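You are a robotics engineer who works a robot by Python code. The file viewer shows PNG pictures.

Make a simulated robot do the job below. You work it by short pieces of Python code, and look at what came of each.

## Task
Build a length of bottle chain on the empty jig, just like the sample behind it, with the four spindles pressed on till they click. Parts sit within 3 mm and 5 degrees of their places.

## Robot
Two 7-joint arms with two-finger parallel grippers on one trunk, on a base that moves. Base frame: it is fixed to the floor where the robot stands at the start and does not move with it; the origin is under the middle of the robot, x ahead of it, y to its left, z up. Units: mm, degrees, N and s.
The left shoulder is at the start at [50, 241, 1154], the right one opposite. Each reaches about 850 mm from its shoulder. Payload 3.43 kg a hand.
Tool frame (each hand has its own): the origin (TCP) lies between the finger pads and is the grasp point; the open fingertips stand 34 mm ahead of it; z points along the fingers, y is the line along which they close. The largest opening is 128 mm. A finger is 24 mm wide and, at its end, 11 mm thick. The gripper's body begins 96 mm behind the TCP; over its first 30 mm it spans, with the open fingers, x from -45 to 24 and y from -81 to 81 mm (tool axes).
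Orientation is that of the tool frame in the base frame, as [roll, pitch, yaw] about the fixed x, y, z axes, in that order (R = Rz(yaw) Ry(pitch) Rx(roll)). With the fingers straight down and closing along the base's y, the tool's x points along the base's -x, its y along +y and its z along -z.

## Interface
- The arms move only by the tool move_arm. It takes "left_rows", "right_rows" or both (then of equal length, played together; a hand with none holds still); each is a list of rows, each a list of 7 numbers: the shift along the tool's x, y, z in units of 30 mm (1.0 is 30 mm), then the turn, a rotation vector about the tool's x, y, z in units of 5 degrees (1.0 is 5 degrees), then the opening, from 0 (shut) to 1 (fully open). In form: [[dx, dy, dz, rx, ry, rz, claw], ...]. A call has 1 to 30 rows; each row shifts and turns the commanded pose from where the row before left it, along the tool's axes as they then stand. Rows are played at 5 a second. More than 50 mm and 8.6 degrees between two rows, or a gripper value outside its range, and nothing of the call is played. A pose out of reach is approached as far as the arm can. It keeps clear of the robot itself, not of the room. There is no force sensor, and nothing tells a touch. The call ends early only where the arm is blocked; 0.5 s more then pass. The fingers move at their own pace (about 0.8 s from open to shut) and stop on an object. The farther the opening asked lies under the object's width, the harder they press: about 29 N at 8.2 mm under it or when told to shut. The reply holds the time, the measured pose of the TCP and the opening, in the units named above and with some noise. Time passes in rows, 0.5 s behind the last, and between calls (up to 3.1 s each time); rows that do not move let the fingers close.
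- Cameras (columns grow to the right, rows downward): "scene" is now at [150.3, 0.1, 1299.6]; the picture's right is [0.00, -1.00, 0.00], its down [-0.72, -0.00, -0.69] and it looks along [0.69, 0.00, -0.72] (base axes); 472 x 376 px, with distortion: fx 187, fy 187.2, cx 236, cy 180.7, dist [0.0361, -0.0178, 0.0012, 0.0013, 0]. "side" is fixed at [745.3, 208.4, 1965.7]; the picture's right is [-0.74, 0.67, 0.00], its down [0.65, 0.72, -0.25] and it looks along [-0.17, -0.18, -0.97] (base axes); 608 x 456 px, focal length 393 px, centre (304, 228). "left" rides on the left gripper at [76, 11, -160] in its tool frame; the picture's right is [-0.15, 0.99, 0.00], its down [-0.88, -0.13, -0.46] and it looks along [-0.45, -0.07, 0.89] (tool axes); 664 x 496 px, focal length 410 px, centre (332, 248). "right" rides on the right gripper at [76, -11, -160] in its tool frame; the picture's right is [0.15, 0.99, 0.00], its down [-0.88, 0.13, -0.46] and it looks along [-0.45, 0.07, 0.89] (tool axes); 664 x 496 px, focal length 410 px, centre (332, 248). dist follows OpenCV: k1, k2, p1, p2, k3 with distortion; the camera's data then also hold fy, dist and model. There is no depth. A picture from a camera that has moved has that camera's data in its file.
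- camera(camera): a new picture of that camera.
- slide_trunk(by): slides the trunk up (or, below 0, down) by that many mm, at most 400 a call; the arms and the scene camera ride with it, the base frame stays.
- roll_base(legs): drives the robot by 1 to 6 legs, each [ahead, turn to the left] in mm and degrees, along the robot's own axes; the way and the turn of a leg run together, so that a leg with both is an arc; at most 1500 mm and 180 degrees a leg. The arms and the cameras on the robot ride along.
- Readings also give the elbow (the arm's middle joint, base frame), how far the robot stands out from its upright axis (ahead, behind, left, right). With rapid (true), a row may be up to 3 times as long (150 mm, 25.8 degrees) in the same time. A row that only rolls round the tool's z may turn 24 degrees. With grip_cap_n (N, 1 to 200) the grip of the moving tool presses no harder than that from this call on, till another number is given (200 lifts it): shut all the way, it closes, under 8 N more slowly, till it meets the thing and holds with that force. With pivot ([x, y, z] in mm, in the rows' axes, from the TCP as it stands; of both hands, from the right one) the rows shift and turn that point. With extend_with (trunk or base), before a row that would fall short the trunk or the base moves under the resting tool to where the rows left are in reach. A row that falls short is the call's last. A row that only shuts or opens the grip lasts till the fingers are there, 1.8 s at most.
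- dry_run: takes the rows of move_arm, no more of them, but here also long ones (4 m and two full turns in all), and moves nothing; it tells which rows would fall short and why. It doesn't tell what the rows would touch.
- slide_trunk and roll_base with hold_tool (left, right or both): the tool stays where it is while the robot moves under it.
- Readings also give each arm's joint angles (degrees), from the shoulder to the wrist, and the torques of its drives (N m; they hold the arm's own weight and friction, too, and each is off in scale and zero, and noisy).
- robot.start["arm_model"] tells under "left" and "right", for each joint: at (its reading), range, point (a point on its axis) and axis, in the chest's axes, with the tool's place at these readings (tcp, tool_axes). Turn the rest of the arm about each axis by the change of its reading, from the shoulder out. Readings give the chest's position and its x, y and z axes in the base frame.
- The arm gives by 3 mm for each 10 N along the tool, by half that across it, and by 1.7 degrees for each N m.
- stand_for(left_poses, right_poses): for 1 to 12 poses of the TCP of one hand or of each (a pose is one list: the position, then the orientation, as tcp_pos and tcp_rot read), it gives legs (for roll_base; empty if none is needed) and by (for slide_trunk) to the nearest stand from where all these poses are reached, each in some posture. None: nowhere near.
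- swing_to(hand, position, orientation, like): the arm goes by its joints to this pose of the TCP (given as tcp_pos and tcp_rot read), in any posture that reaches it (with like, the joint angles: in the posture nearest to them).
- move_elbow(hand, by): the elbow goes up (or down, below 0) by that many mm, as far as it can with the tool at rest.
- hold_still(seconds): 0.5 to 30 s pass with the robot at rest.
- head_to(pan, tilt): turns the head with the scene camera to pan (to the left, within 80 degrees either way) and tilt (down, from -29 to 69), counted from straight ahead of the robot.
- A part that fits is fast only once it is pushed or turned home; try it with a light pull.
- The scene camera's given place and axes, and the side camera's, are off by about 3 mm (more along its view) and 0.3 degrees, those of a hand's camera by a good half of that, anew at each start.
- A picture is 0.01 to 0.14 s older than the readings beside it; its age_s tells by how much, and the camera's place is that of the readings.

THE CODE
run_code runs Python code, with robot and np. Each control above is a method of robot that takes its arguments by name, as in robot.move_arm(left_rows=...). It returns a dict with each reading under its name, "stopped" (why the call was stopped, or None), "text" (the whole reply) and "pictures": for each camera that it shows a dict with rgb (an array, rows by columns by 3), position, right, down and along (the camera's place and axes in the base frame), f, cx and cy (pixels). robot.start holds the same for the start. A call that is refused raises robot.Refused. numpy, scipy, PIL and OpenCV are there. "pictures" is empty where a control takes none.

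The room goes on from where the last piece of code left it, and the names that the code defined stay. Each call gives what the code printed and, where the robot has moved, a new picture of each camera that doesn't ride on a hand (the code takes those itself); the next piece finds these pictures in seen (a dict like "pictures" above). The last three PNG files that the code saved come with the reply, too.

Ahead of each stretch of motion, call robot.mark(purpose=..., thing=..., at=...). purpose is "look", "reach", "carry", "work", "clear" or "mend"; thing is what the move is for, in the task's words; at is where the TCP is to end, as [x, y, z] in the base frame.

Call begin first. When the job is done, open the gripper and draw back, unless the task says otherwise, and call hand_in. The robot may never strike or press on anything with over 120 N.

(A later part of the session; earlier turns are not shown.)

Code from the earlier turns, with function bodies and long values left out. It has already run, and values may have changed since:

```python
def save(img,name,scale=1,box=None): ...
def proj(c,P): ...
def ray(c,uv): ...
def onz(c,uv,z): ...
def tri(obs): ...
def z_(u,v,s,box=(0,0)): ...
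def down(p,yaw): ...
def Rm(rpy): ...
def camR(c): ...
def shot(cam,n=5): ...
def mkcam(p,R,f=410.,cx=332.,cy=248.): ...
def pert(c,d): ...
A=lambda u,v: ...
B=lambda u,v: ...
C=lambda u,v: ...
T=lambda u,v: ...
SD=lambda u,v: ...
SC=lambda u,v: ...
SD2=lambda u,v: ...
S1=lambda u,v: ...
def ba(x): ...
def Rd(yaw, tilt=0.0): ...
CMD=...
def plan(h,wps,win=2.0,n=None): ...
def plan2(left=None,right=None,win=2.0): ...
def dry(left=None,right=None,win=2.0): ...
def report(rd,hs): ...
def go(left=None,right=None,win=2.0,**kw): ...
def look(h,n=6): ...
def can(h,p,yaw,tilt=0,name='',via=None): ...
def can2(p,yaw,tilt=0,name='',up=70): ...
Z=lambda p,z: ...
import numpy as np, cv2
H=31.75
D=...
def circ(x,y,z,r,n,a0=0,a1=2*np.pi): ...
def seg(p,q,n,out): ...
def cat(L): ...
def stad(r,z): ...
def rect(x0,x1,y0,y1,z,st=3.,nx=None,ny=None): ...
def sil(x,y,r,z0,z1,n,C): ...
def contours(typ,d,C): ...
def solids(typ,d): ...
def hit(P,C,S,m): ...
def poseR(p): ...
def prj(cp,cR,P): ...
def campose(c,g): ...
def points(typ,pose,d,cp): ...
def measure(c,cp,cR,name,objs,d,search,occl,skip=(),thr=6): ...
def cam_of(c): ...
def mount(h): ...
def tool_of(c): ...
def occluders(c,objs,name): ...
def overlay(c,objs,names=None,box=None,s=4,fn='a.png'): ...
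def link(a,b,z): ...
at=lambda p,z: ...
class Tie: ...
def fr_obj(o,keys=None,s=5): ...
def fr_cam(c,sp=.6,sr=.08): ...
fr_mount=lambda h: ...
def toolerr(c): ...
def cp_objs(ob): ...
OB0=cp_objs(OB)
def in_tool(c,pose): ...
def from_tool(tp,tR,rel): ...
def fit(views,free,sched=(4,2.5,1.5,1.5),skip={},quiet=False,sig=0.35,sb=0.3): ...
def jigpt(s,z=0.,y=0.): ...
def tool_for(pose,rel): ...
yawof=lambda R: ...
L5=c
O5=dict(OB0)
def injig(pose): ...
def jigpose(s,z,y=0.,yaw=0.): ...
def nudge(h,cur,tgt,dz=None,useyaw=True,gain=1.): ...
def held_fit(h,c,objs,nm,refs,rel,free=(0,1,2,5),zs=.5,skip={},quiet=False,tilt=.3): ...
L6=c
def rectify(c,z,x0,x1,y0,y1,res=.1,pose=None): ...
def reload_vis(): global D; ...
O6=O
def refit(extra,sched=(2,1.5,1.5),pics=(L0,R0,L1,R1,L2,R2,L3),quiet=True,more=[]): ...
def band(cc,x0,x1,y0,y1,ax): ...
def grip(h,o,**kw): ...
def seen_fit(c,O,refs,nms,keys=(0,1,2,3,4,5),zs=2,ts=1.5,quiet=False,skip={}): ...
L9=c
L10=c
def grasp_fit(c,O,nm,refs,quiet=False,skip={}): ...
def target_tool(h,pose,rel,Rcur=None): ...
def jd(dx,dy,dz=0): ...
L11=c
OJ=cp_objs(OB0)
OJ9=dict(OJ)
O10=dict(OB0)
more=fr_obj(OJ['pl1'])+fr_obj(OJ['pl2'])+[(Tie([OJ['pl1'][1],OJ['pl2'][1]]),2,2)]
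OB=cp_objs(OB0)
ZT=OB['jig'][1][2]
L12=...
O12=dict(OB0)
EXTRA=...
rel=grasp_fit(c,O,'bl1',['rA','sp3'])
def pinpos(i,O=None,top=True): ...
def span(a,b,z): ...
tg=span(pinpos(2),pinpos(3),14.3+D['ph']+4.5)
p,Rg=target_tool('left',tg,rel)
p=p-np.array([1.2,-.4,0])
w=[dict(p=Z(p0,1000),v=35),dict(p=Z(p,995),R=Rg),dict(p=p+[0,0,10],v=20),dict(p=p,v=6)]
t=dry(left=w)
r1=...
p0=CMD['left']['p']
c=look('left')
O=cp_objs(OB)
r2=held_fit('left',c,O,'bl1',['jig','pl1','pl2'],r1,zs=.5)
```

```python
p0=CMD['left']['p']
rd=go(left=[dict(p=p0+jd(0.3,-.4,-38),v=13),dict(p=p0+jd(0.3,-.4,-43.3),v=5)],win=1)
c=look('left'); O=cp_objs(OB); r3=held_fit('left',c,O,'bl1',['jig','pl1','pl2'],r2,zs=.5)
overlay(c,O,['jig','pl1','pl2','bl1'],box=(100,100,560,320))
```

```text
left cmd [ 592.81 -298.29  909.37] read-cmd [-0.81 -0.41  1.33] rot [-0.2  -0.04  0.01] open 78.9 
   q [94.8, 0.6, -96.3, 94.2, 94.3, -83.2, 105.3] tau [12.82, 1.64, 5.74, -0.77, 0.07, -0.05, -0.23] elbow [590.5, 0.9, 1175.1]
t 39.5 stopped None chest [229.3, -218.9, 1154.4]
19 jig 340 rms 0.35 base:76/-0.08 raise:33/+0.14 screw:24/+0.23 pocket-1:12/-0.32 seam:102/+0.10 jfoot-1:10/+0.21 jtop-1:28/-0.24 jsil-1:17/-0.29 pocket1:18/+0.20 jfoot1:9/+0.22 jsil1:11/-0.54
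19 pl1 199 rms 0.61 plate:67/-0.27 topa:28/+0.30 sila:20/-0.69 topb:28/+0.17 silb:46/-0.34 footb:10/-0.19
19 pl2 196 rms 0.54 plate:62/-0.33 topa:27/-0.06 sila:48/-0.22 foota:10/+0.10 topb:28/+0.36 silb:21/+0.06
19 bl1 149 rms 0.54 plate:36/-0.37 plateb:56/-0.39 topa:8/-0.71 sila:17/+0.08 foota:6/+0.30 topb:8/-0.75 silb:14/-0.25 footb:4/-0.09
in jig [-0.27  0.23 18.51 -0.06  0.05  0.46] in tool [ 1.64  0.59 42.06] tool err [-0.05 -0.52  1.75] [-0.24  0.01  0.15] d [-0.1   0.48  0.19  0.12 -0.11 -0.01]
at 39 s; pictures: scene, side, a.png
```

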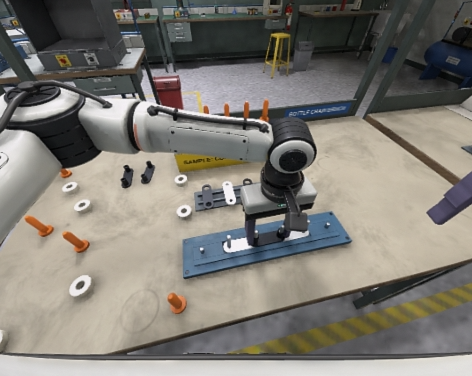

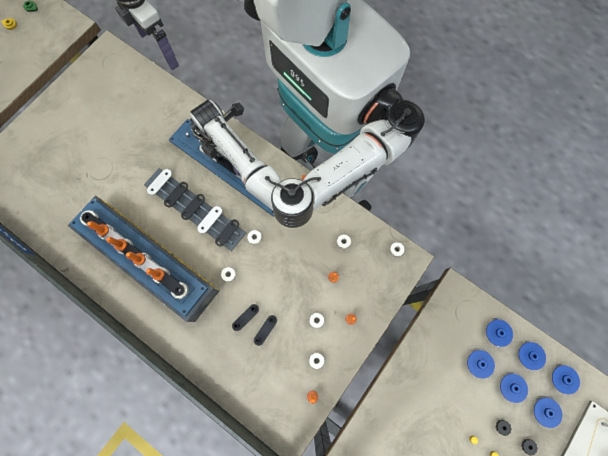

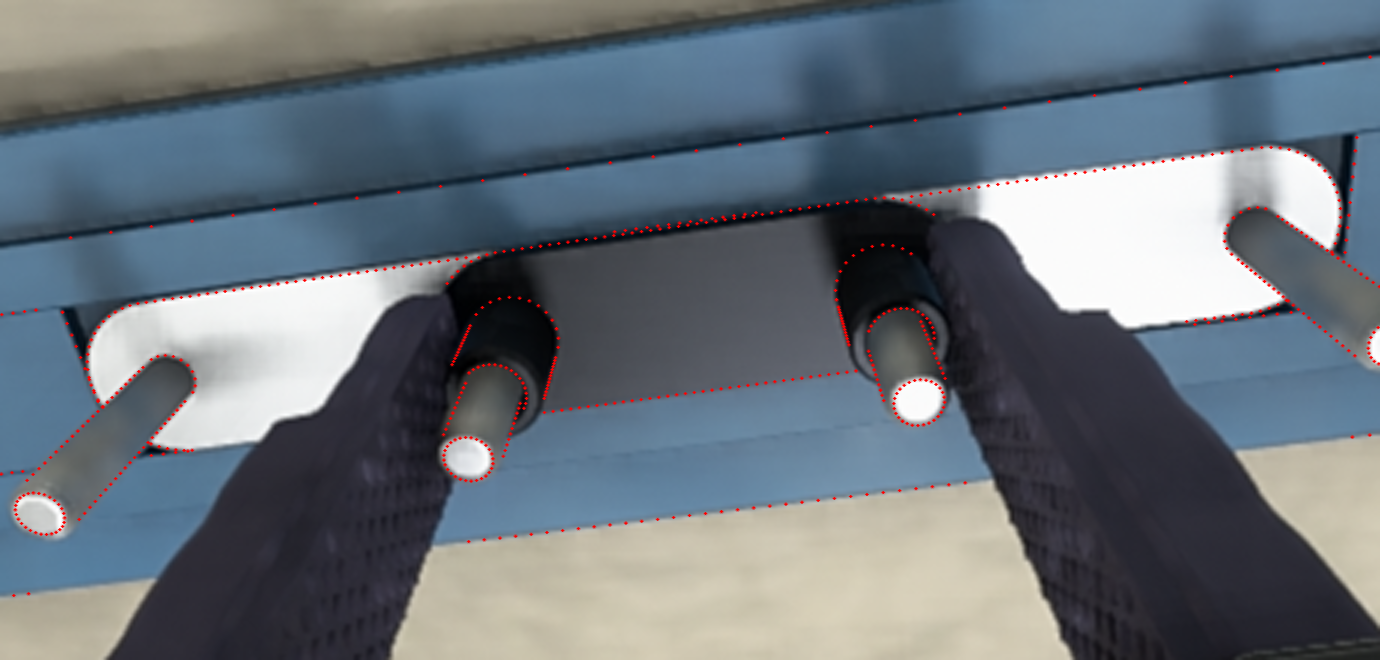

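```python
robot.mark(purpose='clear',thing='bush link',at=[593,-298,985])
grip('left',98)
c=look('left'); seen_fit(c,O,['jig'],['bl1','pl1','pl2'],zs=.5,ts=.3,quiet=True); L13=c; O13=O
for k in ('bl1','pl1','pl2'): OB[k][1][:]=O[k][1]
def reach(h,g,Rg,o,thing,zup=985,zov=975,via=[],v=28):
    robot.mark(purpose='reach',thing=thing,at=[float(x) for x in g])
    p0=CMD[h]['p']
    w=[dict(p=Z(p0,zup),v=32)]+via+[dict(p=Z(g,zov),R=Rg,o=o),dict(p=g,v=v)]
    t=robot.dry_run(**{h+'_rows':plan(h,w)[0]})
    if 'every row' not in t['text']: print('NOT RUN',t['text']); return None
    go(**{h:w}); return look(h)
o=OB['bl3'][1]; g=np.array([o[0],o[1],ZT+43.5])-np.array([1.0,-1,.3])
c=reach('left',g,Rd(o[5]-90),99,'bush link',zov=965)
if c:
    O=cp_objs(OB); fit([(c,O,['bl3','bl2','rE','rF','rD'])],fr_cam(c,1.5,.1)); print(toolerr(c),in_tool(c,O['bl3'][1])[0]); save(c['rgb'],'a.png',2)
```

```text
left cmd [ 592.81 -298.29  909.37] read-cmd [-1.11  0.19 -0.67] rot [-0.1  -0.02  0.01] open 97.9 
   q [94.7, 0.6, -96.4, 94.3, 94.2, -83.1, 105.3] tau [13.15, 1.61, 6.81, -0.91, 0.11, -0.05, -0.26] elbow [593.5, 2.6, 1176.0]
t 40.0 stopped None chest [229.6, -219.1, 1154.3]
bl1 in jig [ 0.15  0.4  18.37 -0.21  0.17  0.43]
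pl1 in jig [63.14  0.7  14.35  0.09  0.05 -0.29]
pl2 in jig [-63.64   0.05  14.49  -0.03  -0.22   0.79]
sig [0.13 0.14 0.33 0.27 0.21 0.19] tool err [-0.34  0.03  0.33] [-0.23 -0.15  0.15]
left cmd [824.73 140.2  893.93] read-cmd [-0.23 -2.2  -0.93] rot [-0.1  -0.02 -0.14] open 97.9 
   q [88.0, 40.9, -90.8, 57.2, 89.9, -87.3, -58.8] tau [16.1, 2.4, 5.6, 0.67, 0.06, 0.0, -0.17] elbow [530.1, 207.2, 1140.2]
t 44.1 stopped None chest [229.1, -219.1, 1152.4]
21 bl3 233 rms 0.38 plate:55/-0.05 plateb:60/+0.01 topa:36/-0.56 sila:20/-0.19 foota:6/-0.29 topb:36/-0.54 silb:14/-0.25 footb:6/-0.10
21 bl2 170 rms 0.31 plate:25/+0.01 plateb:64/-0.00 topa:19/-0.03 sila:28/-0.02 foota:13/-0.04 silb:8/+0.65 footb:13/+0.07
21 rE 71 rms 0.49 top:45/+0.21 hole:26/-0.23
(array([-0.52, -3.31,  0.02]), array([-0.22, -0.11, -0.03])) [ 2.06  2.   43.39]
at 44 s; pictures: scene, side, a.png
```

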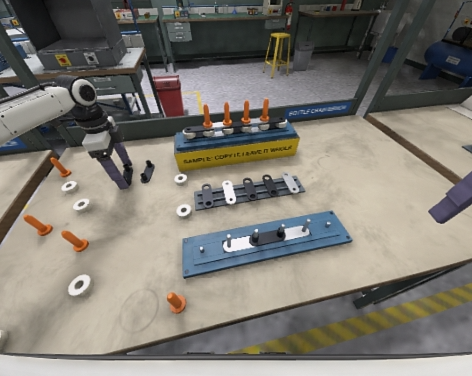

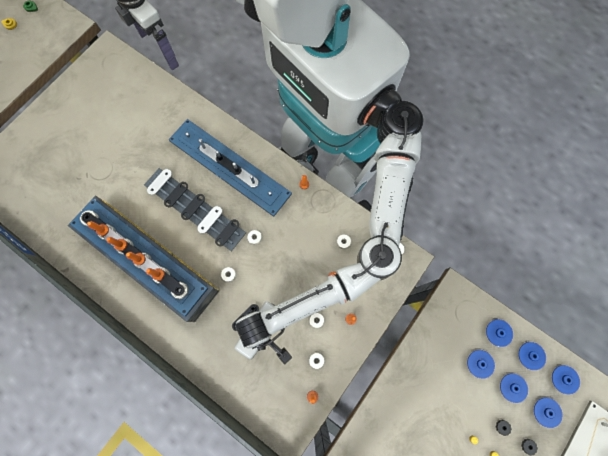

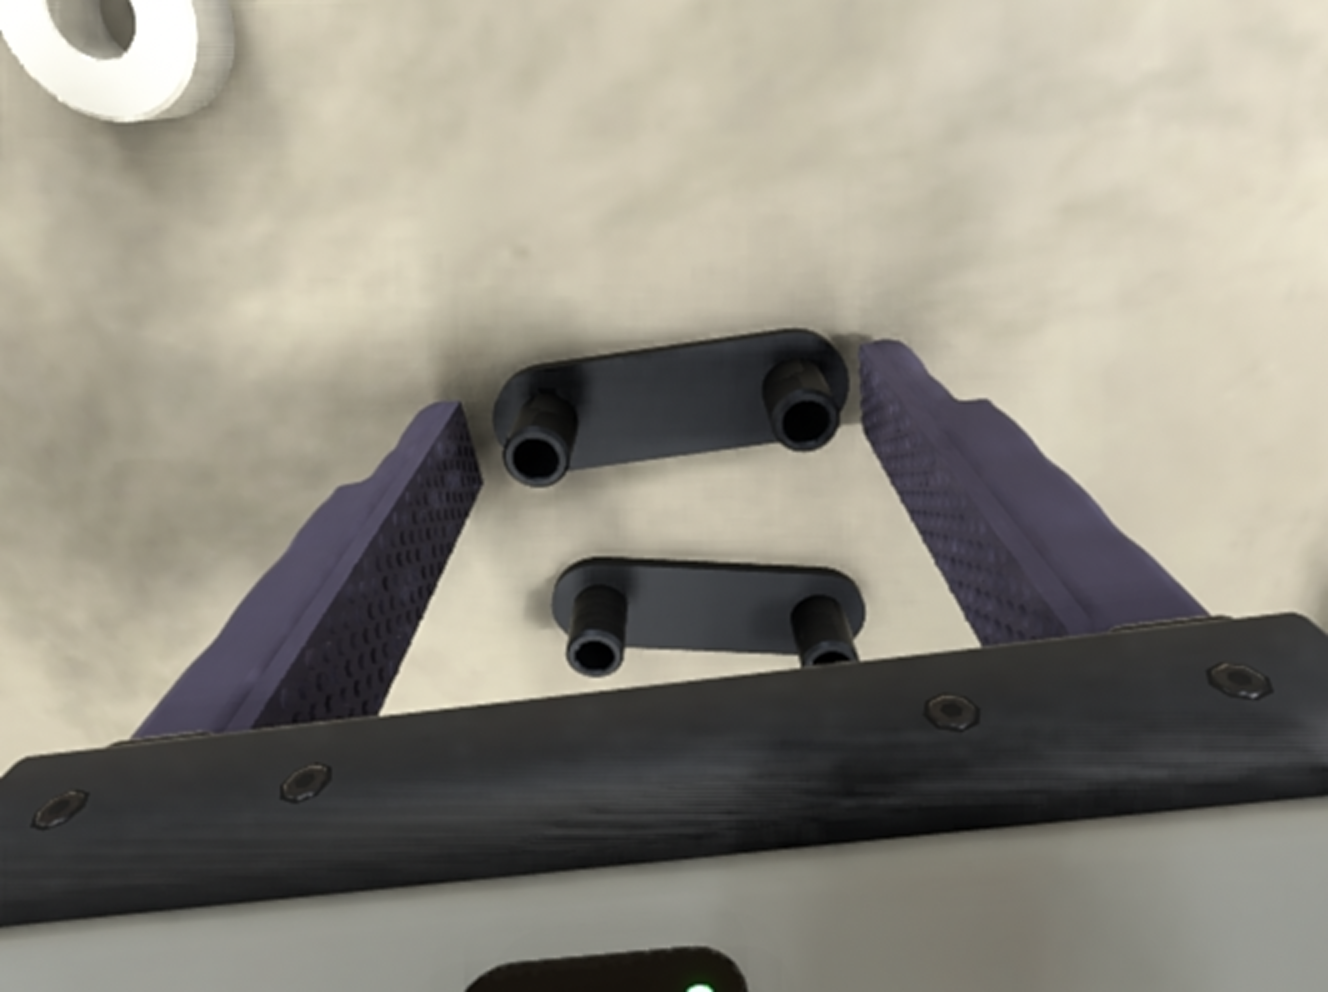

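```python
D['bi']=5.3; D['br']=7.78
grip('left',66)
c=look('left'); O=cp_objs(OB); rel=grasp_fit(c,O,'bl3',['bl2','rE'],quiet=True)
def carry(h,tg,rel,thing,err,zup,zov=None,depth=0,via=[],yawR=None):
    if yawR is None: p,Rg=target_tool(h,tg,rel)
    else: Rg=yawR; p=tg[:3]-Rg@rel[0]
    p=p-np.array(err); print('to',p,yawof(Rg))
    robot.mark(purpose='carry',thing=thing,at=[float(p[0]),float(p[1]),float(p[2]-depth)])
    p0=CMD[h]['p']
    w=[dict(p=Z(p0,zup),v=35)]+via+[dict(p=Z(p,zov or zup),R=Rg),dict(p=p+[0,0,10],v=20),dict(p=p,v=6)]
    t=robot.dry_run(**{h+'_rows':plan(h,w)[0]})
    if 'every row' not in t['text']: print('NOT RUN',t['text']); return None
    go(**{h:w}); return look(h)
tg=span(pinpos(0),pinpos(1),14.3+D['ph']+3.5); print(injig(tg))
c=carry('left',tg,rel,'bush link',[.8,-.5,.5],965,995,52)
if c:
    O=cp_objs(OB); r1=held_fit('left',c,O,'bl3',['jig','pl1','pl2','bl1'],rel,zs=.25)
    overlay(c,O,['jig','pl1','pl2','bl1','bl3'],box=(50,100,510,320))
```

```text
left cmd [824.73 140.2  893.93] read-cmd [-0.23 -2.2  -0.83] rot [-0.    0.   -0.14] open 78.9 
   q [88.0, 40.9, -90.8, 57.3, 89.9, -87.3, -58.8] tau [16.4, 1.68, 5.49, -0.04, 0.22, -0.12, -0.25] elbow [530.1, 207.2, 1140.2]
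t 44.8 stopped None chest [229.0, -219.1, 1152.4]
in tool [ 2.11  0.42 43.39] [-179.74   -0.08   89.97] tool err [-0.52 -3.37  0.02] [-0.24 -0.13 -0.01] pose [824.2  138.8  850.55  -0.01   0.01  14.26]
[126.84   0.23  70.61   0.     0.    -0.41]
to [ 567.82 -173.53  964.05] 10.700959642657725
left cmd [ 567.82 -173.53  964.05] read-cmd [-0.42 -0.47  0.55] rot [-0.23  0.16 -0.1 ] open 78.9 
   q [100.1, 24.4, -90.8, 118.1, 99.8, -88.5, 104.8] tau [12.78, 2.53, 6.71, -1.38, 0.04, 0.0, -0.25] elbow [568.5, 128.2, 1202.5]
t 48.6 stopped None chest [229.1, -218.3, 1151.5]
23 jig 169 rms 0.39 base:81/+0.05 pocket-1:12/-1.29 screw:24/-0.06 seam:44/+0.06 jfoot1:8/-0.18
23 pl1 111 rms 0.31 plate:52/+0.16 topa:28/-0.22 sila:23/-0.46 silb:1/-0.01 footb:7/+0.20
23 pl2 121 rms 0.37 plate:55/+0.13 sila:5/-0.27 foota:10/-0.07 topb:28/+0.28 silb:23/-0.28
23 bl1 203 rms 0.48 plate:42/-0.06 plateb:66/-0.43 topa:6/-0.45 sila:28/+0.20 foota:14/+0.40 topb:6/-0.66 silb:28/+0.08 footb:13/+0.53
23 bl3 204 rms 0.26 plate:36/-0.06 plateb:56/-0.10 topa:36/-0.21 sila:16/+0.16 foota:6/+0.19 topb:36/-0.26 silb:14/-0.01 footb:4/+0.07
in jig [127.38   1.22  70.94   0.37   0.28  -0.5 ] in tool [ 2.04  0.48 43.22] tool err [-0.3  -0.08  0.66] [-0.23  0.05 -0.12] d [ 1.03 -1.14 -0.46 -0.06  0.01 -0.04]
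at 49 s; pictures: scene, side, a.png
```

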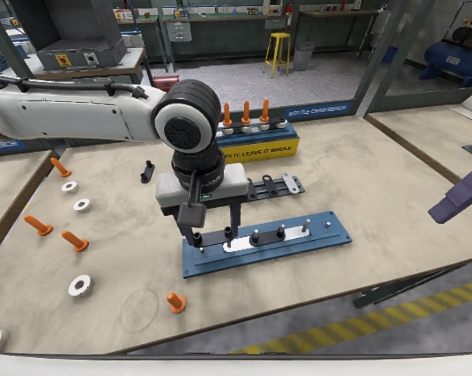

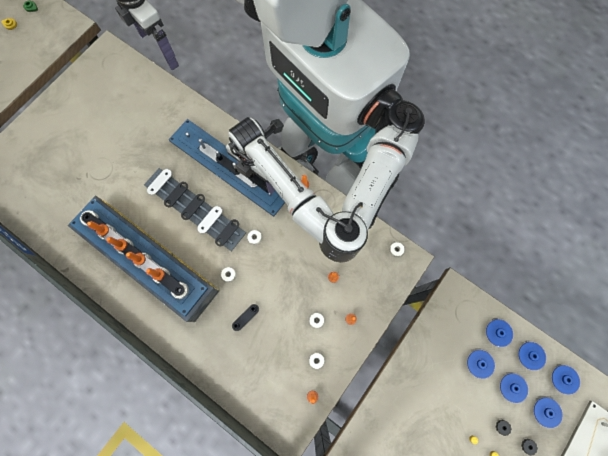

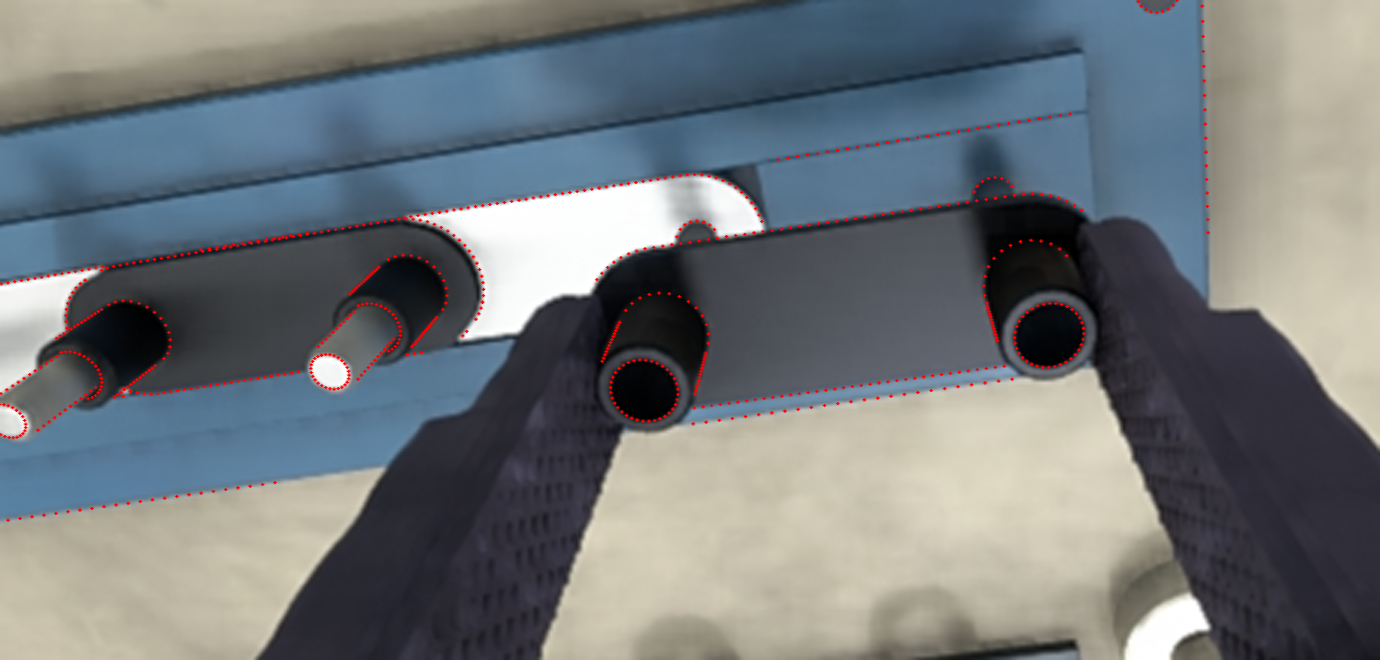

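```python
def step(h,dx,dy,dz,first=-1.,v=4.5,dyaw=0.):
    p0=CMD[h]['p']; R=Rm([0,0,dyaw])@CMD[h]['R']
    go(**{h:[dict(p=p0+jd(dx,dy,first),R=R,t=1),dict(p=p0+jd(dx,dy,dz),v=v)]},win=0); return look(h)
c=step('left',-.6,-1.1,-9.5)
O=cp_objs(OB); r2=held_fit('left',c,O,'bl3',['jig','pl1','pl2','bl1'],r1,zs=.4,quiet=True)
```

```text
left cmd [ 569.02 -173.9   954.55] read-cmd [0.28 1.5  1.35] rot [-0.23  0.16 -0.1 ] open 78.9 
   q [99.3, 24.4, -91.5, 118.1, 98.5, -87.8, 104.6] tau [12.67, 1.85, 6.7, -0.48, 0.12, 0.0, -0.18] elbow [570.4, 130.5, 1200.0]
t 49.7 stopped None chest [229.1, -218.3, 1151.5]
in jig [126.98  -0.62  62.4    0.26   0.3   -0.49] in tool [ 2.09  0.49 43.09] tool err [0.37 0.28 1.49] [-0.24 -0.06 -0.11] d [ 0.08  0.44 -0.42 -0.1  -0.01 -0.06]
at 50 s; pictures: scene, side
```

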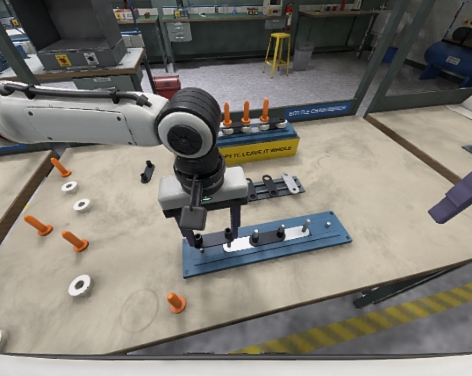

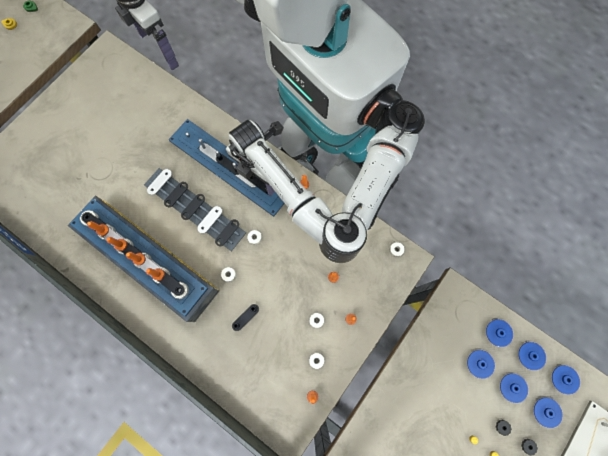

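```python
p0=CMD['left']['p']; R=Rm([0,0,.3])@CMD['left']['R']
go(left=[dict(p=p0+jd(0,.55,-24),R=R,v=12),dict(p=p0+jd(0,.55,-32.5),v=4.5)],win=0); c=look('left')
O=cp_objs(OB); r3=held_fit('left',c,O,'bl3',['jig','pl1','pl2','bl1'],r2,zs=.4,quiet=True)
overlay(c,O,['jig','pl1','pl2','bl1','bl3'],box=(50,100,510,320))
```

```text
left cmd [ 568.48 -174.01  922.05] read-cmd [-1.58 -0.59  0.45] rot [-0. -0. -0.] open 78.9 
   q [96.0, 23.8, -94.6, 118.4, 93.8, -85.5, 105.9] tau [12.29, 0.81, 6.99, -0.79, 0.0, 0.56, -0.14] elbow [574.3, 125.5, 1181.4]
t 50.9 stopped None chest [229.0, -218.1, 1151.5]
in jig [126.57  -0.16  29.41   0.21   0.14  -0.03] in tool [ 2.07  0.51 43.13] tool err [ 0.49 -0.27  1.05] [-0.05 -0.08  0.03] d [ 0.23 -0.01 -0.32 -0.02  0.02 -0.03]
at 51 s; pictures: scene, side, a.png
```

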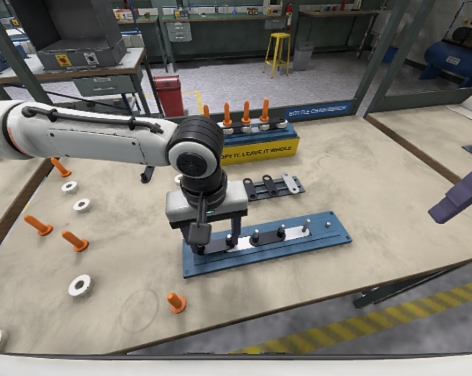

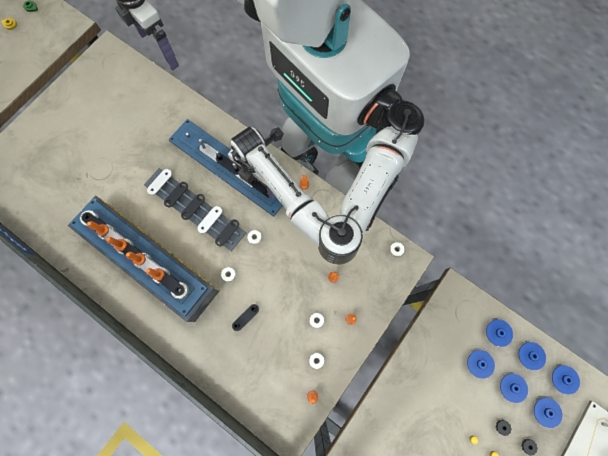

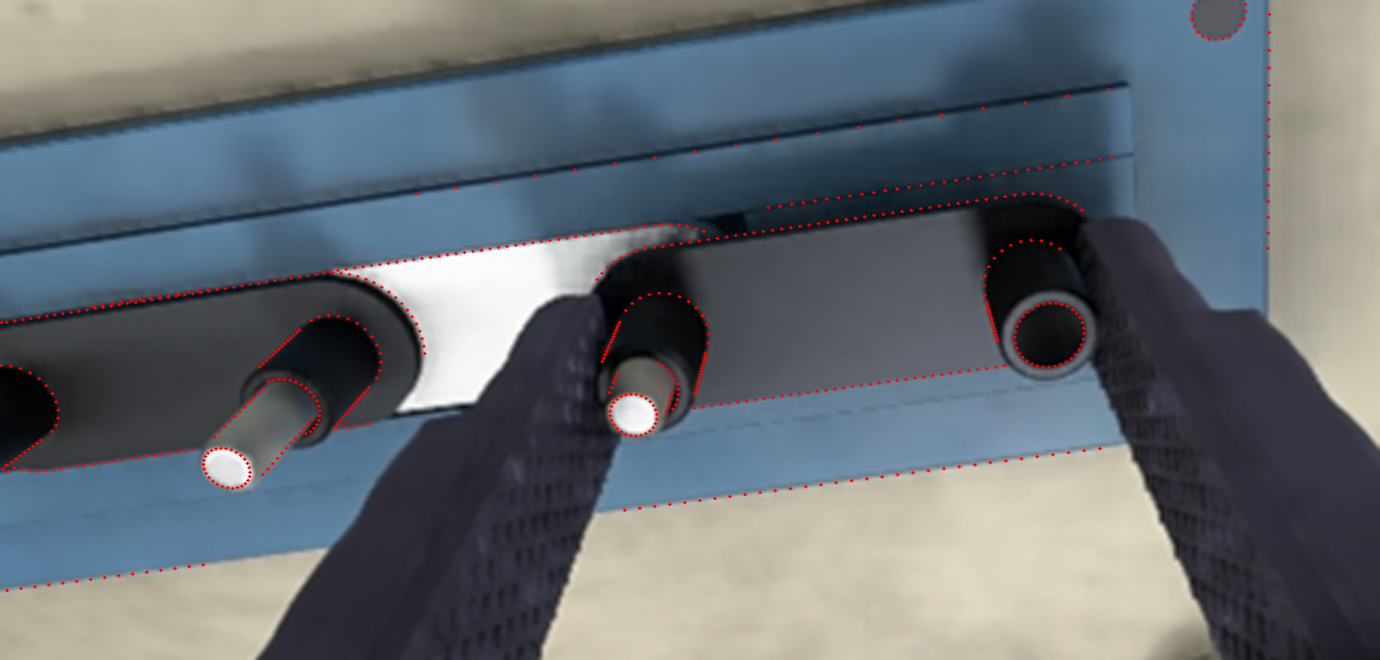

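```python
p0=CMD['left']['p']
go(left=[dict(p=p0+jd(.4,.1,-11.2),v=5)],win=0); c=look('left')
O=cp_objs(OB); r4=held_fit('left',c,O,'bl3',['jig','pl1','pl2','bl1'],r3,zs=.4,quiet=True)
if injig(O['bl3'][1])[2]<20:
    robot.mark(purpose='clear',thing='bush link',at=[568,-174,985])
    grip('left',98)
    c=look('left'); seen_fit(c,O,['jig'],['bl3','bl1','pl1'],zs=.4,ts=.2,quiet=True)
    for k in ('bl3','bl1','pl1'): OB[k][1][:]=O[k][1]
    o=OB['bl2'][1]; b=o[:3]+poseR(o)@[-H,0,0]; g=np.array([b[0],b[1],ZT+43.])-np.array([-.3,-2,0])
    c=reach('left',g,Rd(o[5]+90),38,'bush link',zov=960)
    if c:
        O=cp_objs(OB); fit([(c,O,['bl2','rE','rF','rD','rC'])],fr_cam(c,1.5,.1)); print(toolerr(c),in_tool(c,O['bl2'][1])[0]); save(c['rgb'],'a.png',2)
```

```text
left cmd [ 568.3  -173.64  910.85] read-cmd [-0.2  -0.46  1.35] rot [-0.14  0.18  0.2 ] open 78.9 
   q [94.8, 23.9, -95.5, 118.3, 92.3, -84.6, 105.8] tau [13.12, 1.41, 6.59, -0.6, -0.2, -0.03, -0.25] elbow [574.7, 123.0, 1174.8]
t 51.8 stopped None chest [228.8, -218.3, 1151.5]
in jig [126.5   -0.24  18.99   0.37   0.25   0.09] in tool [ 1.99  0.49 43.24] tool err [ 0.73 -0.59  1.93] [-0.18 -0.02  0.07] d [ 0.17  0.4  -0.32 -0.06 -0.07  0.01]
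left cmd [ 568.3  -173.64  910.85] read-cmd [ 1.1  -0.06  0.45] rot [-0.12  0.08  0.2 ] open 98.0 
   q [94.7, 23.9, -95.6, 118.3, 92.1, -84.6, 105.8] tau [12.53, 2.25, 6.57, -0.68, 0.17, 0.0, -0.26] elbow [577.3, 124.0, 1174.7]
t 52.5 stopped None chest [229.0, -218.3, 1151.5]
bl3 in jig [126.46  -0.3   18.85   0.34   0.16   0.13]
bl1 in jig [-0.83  0.34 18.35 -0.17  0.11  0.29]
pl1 in jig [62.72  0.52 14.54  0.06  0.1  -0.67]
sig [0.13 0.14 0.31 0.17 0.16 0.15] tool err [ 1.16 -0.64  0.87] [-0.16  0.06  0.08]
left cmd [812.66  76.92 893.73] read-cmd [-0.76 -0.32 -1.33] rot [-0.1   0.1  -0.03] open 38.9 
   q [92.1, 38.6, -98.9, 65.9, 94.7, -83.7, 120.2] tau [16.65, 2.0, 6.25, -0.34, 0.07, -0.09, -0.17] elbow [538.7, 199.3, 1159.3]
t 56.4 stopped None chest [230.4, -217.8, 1153.2]
28 bl2 232 rms 0.32 plate:29/+0.10 plateb:61/-0.10 topa:36/-0.25 sila:25/+0.40 foota:4/-0.49 topb:36/-0.09 silb:28/+0.03 footb:13/+0.04
(array([-0.01,  0.29, -0.84]), array([ 0.02,  0.05, -0.13])) [  2.21 -31.39  42.32]
at 56 s; pictures: scene, side, a.png
```

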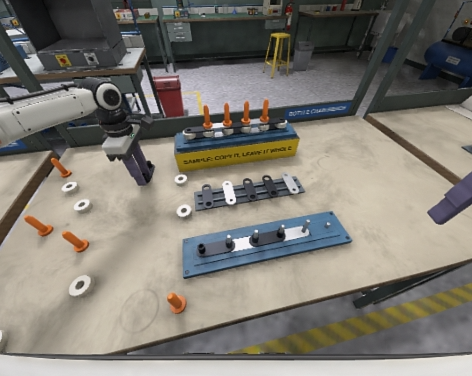

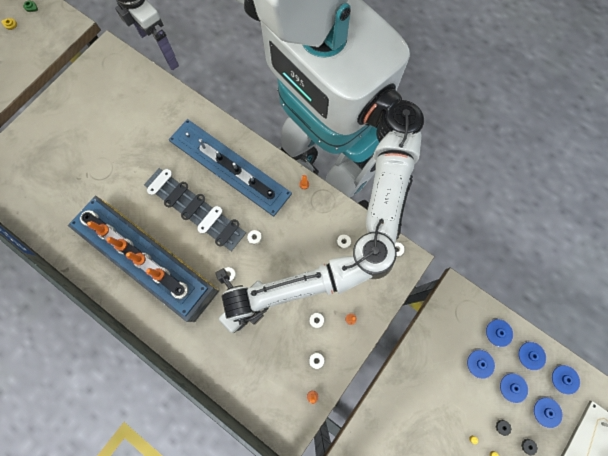

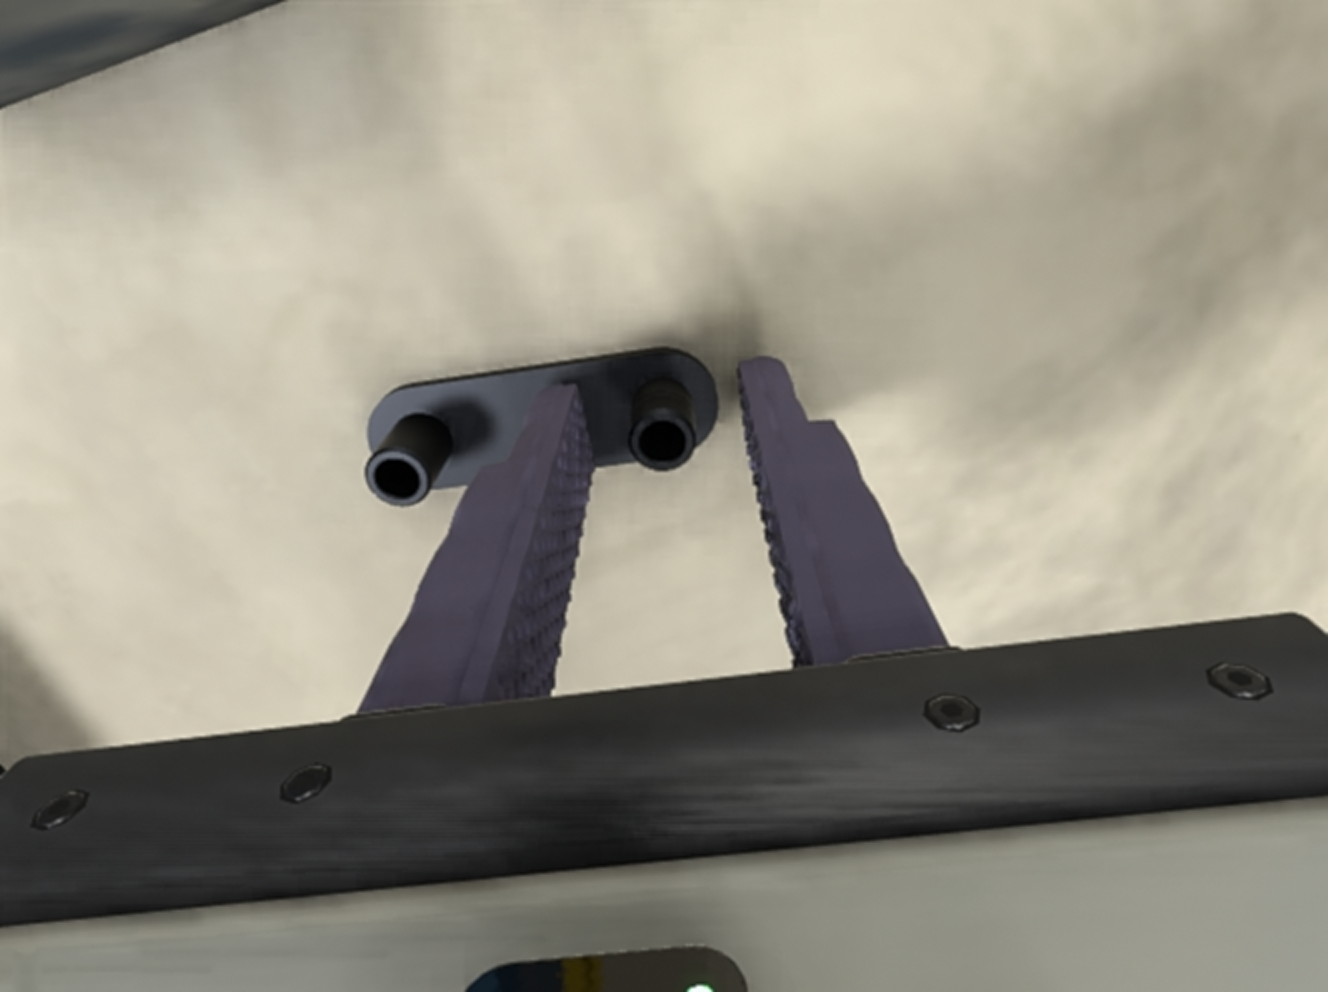

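```python
grip('left',3)
c=look('left'); O=cp_objs(OB); rel=grasp_fit(c,O,'bl2',[],quiet=False)
OB['bl2'][1][:]=O['bl2'][1]
tg=span(pinpos(4),pinpos(5),14.3+D['ph']+4); tg[5]-=180; print(injig(tg))
c=carry('left',tg,rel,'bush link',[.3,-.6,.8],975,998,52)
if c:
    O=cp_objs(OB); r1=held_fit('left',c,O,'bl2',['jig','pl1','pl2','bl1'],rel,zs=.25)
    overlay(c,O,['jig','pl1','pl2','bl1','bl2'],box=(100,100,560,320))
```

```text
left cmd [812.66  76.92 893.73] read-cmd [-0.86 -0.22 -1.13] rot [-0.1  -0.   -0.03] open 15.3 
   q [92.1, 38.6, -98.9, 65.9, 94.7, -83.7, 120.2] tau [16.03, 1.58, 6.03, -0.09, 0.18, -0.07, -0.24] elbow [538.7, 199.3, 1159.3]
t 57.1 stopped None chest [230.2, -217.7, 1153.2]
29 bl2 182 rms 0.27 plate:22/+0.04 plateb:55/-0.12 topa:28/-0.21 topb:36/-0.13 silb:28/+0.04 footb:13/-0.10
in tool [  2.37 -31.34  43.05] [179.99  -0.04 -90.15] tool err [ 0.48 -1.08 -0.15] [-0.   -0.03 -0.09] pose [844.58  74.86 850.55  -0.01   0.01   2.68]
[-127.17   -0.18   71.11    0.      0.    179.67]
to [ 612.18 -391.32  963.91] 10.658762445608323
left cmd [ 612.18 -391.32  963.91] read-cmd [2.02 0.72 2.39] rot [-0.08 -0.12  0.44] open 15.3 
   q [99.2, -17.4, -91.0, 66.9, 99.5, -89.9, 95.9] tau [13.64, 3.63, 6.46, -0.76, 0.01, 0.08, -0.22] elbow [567.1, -92.9, 1199.0]
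t 61.2 stopped None chest [229.1, -219.4, 1152.5]
30 jig 197 rms 0.42 base:79/+0.09 screw:24/+0.06 pocket-1:14/-1.17 jfoot-1:9/-0.21 jtop-1:11/-0.01 jsil-1:5/-0.38 pocket1:11/-0.67 seam:44/+0.07
30 pl1 105 rms 0.41 plate:55/+0.08 topa:28/+0.36 sila:22/-0.44
30 pl2 148 rms 0.30 plate:75/+0.00 sila:13/-0.04 foota:7/+0.29 topb:28/+0.07 silb:25/-0.30
30 bl1 203 rms 0.73 plate:55/-0.08 plateb:63/-0.71 topa:9/+0.20 sila:28/+0.02 foota:7/+0.92 topb:3/-0.16 silb:25/+0.76 footb:13/+1.03
30 bl2 185 rms 0.34 plate:22/+0.05 plateb:55/-0.08 topa:31/-0.22 topb:36/-0.04 silb:28/+0.59 footb:13/+0.06
in jig [-126.84   -3.06   72.98    0.05   -0.08 -179.99] in tool [  2.36 -31.31  43.13] tool err [2.73 0.31 2.69] [-0.11 -0.14  0.39] d [ 0.57 -0.83 -0.22 -0.04 -0.03 -0.08]
at 61 s; pictures: scene, side, a.png
```

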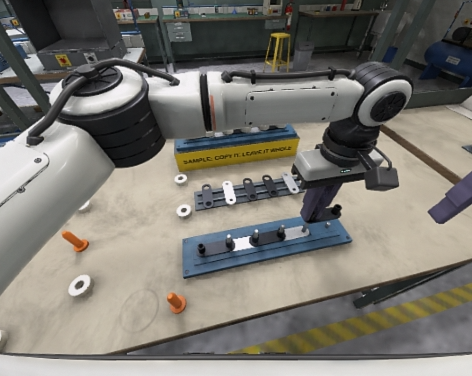

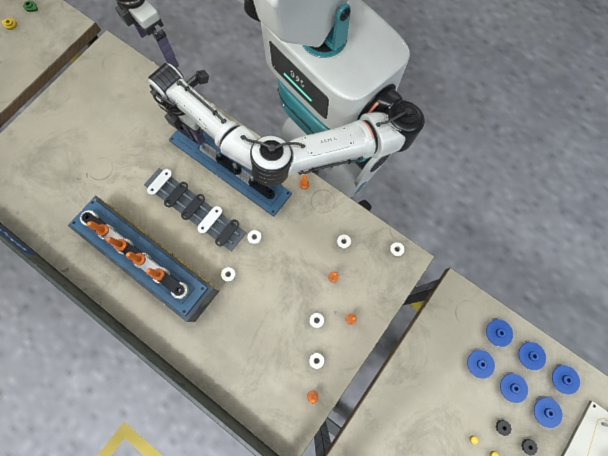

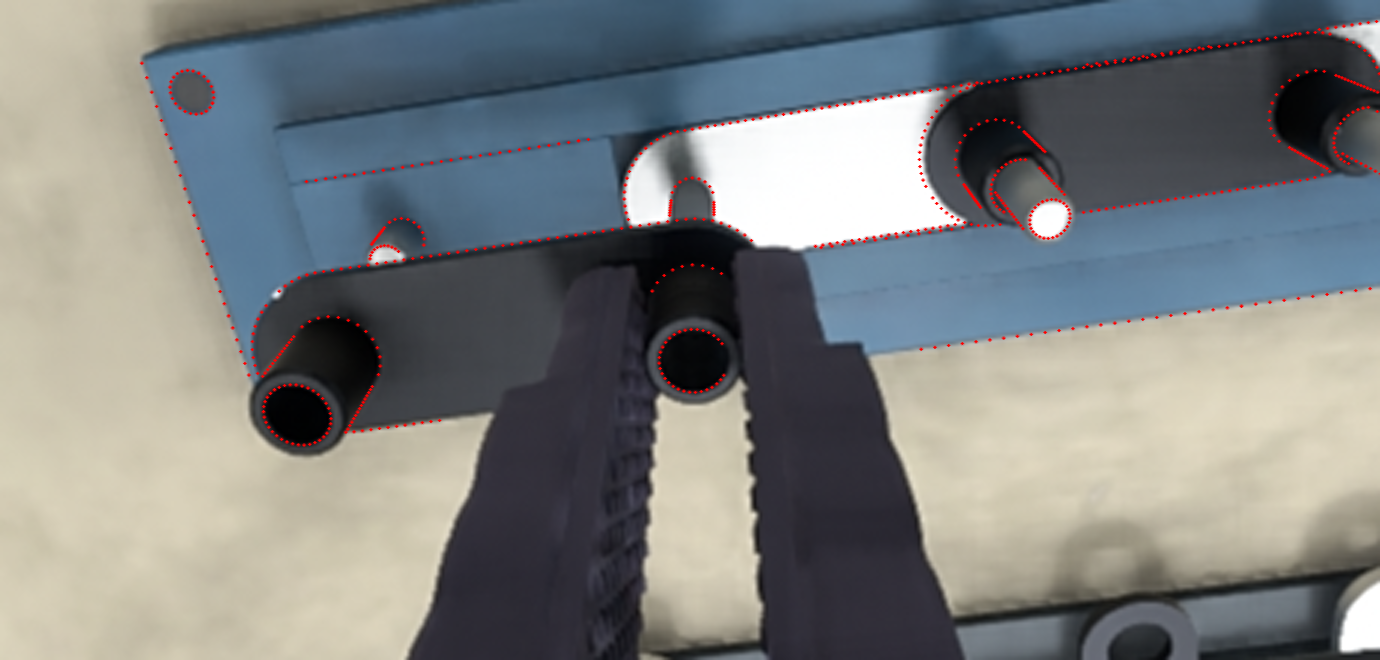

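```python
seen_fit(c,O,['jig'],['bl1','pl2','bl2'],keys=(0,1,5),quiet=True)
for k in ('bl1','pl2'): OB[k][1][:]=O[k][1]
print([injig(np.r_[pinpos(i),0,0,0])[:3] for i in (4,5)])
p0=CMD['left']['p']
go(left=[dict(p=p0+jd(-.3,2.3,-4.0),t=2)],win=0); c=look('left')
O=cp_objs(OB); r2=held_fit('left',c,O,'bl2',['jig','pl1','pl2','bl1'],r1,zs=.25,quiet=True)
```

```text
bl1 in jig [-0.    0.42 18.35 -0.17  0.11  0.37]
pl2 in jig [-63.72   0.06  14.49  -0.03  -0.22   0.78]
bl2 in jig [-126.92   -3.05   72.98    0.05   -0.08 -179.99]
sig [0.15 0.22 0.15 0.12 0.17 0.16] tool err [2.69 0.22 2.84] [-0.05 -0.11  0.42]
[array([-95.67,  -0.34,  67.18]), array([-158.75,   -0.  ,   34.05])]
left cmd [ 609.98 -392.06  959.91] read-cmd [0.82 0.66 2.49] rot [-0.2  -0.04  0.44] open 15.3 
   q [98.8, -17.2, -91.2, 67.9, 99.2, -89.5, 96.7] tau [13.2, 3.52, 6.53, -1.27, 0.08, -0.03, -0.26] elbow [568.3, -94.7, 1196.8]
t 62.0 stopped None chest [229.0, -219.4, 1152.5]
in jig [-126.06    0.85   69.12    0.1    -0.06  179.96] in tool [  2.34 -31.32  43.14] tool err [0.91 1.04 2.84] [-0.09 -0.18  0.36] d [ 0.11  0.12 -0.87 -0.04  0.03 -0.01]
at 62 s; pictures: scene, side
```

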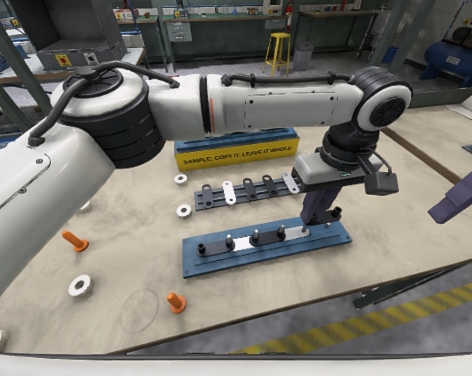

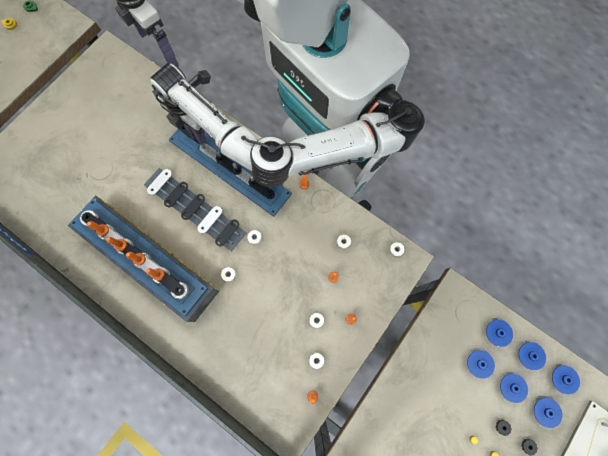

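```python
c=step('left',-1.1,-0.9,-6.5,first=-.3,v=3.2)
O=cp_objs(OB); r3=held_fit('left',c,O,'bl2',['jig','pl1','pl2','bl1'],r2,zs=.4,quiet=True)
overlay(c,O,['jig','pl1','pl2','bl1','bl2'],box=(100,100,560,320))
```

```text
left cmd [ 611.08 -392.96  953.41] read-cmd [-0.18  1.86  1.49] rot [-0.1  -0.02  0.44] open 15.3 
   q [98.1, -17.6, -91.7, 67.4, 98.7, -89.0, 96.4] tau [13.54, 3.52, 6.57, -0.56, 0.06, 0.03, -0.26] elbow [566.4, -94.6, 1193.4]
t 62.8 stopped None chest [229.1, -219.4, 1152.5]
in jig [-127.73    0.01   63.06    0.02   -0.08 -179.98] in tool [  2.35 -31.32  43.14] tool err [0.98 0.49 3.26] [-0.12 -0.13  0.41] d [ 0.09 -0.33 -0.86 -0.05  0.05 -0.07]
at 63 s; pictures: scene, side, a.png
```

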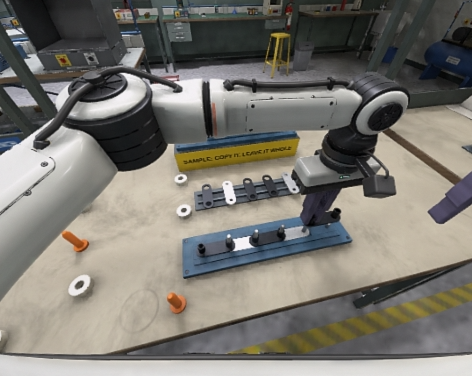

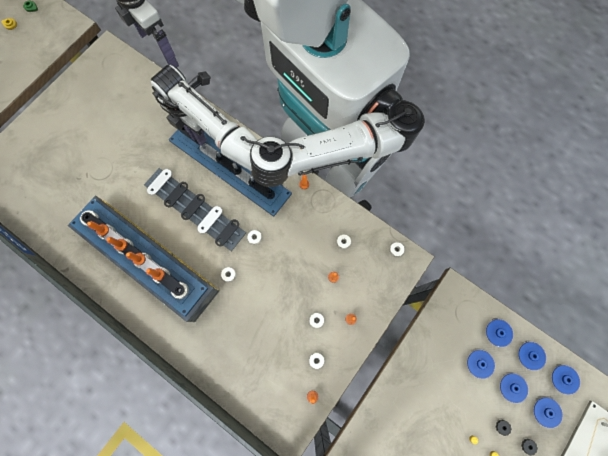

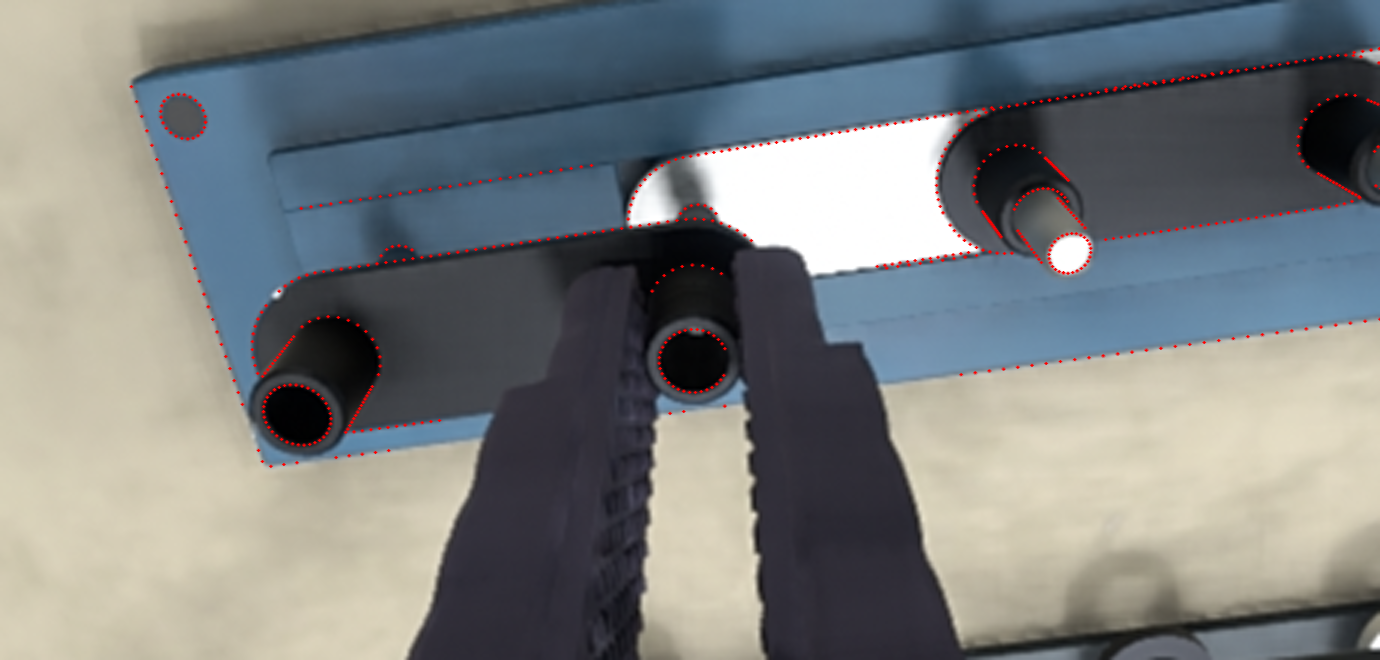

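```python
p0=CMD['left']['p']
go(left=[dict(p=p0+jd(.55,-.1,-24.5),v=12.3),dict(p=p0+jd(.55,-.1,-33),v=4.3)],win=0); c=look('left')
O=cp_objs(OB); r4=held_fit('left',c,O,'bl2',['jig','pl1','pl2','bl1'],r3,zs=.4,quiet=True,tilt=1)
overlay(c,O,['jig','pl1','pl2','bl1','bl2'],box=(100,100,560,320))
```

```text
left cmd [ 611.07 -392.41  920.41] read-cmd [-0.17  0.11  3.09] rot [-0.1  -0.02  0.44] open 15.3 
   q [94.8, -17.5, -94.1, 68.0, 96.2, -86.5, 96.9] tau [13.69, 2.61, 6.64, -0.47, 0.02, 0.02, -0.15] elbow [569.7, -94.4, 1174.2]
t 63.9 stopped None chest [229.1, -219.4, 1152.5]
in jig [-127.23   -0.05   30.65    0.18    0.13 -179.88] in tool [  2.35 -31.35  43.21] tool err [0.88 0.35 4.  ] [ 0.03 -0.2   0.42] d [-0.34  0.24 -1.16 -0.02  0.14 -0.03]
at 64 s; pictures: scene, side, a.png
```

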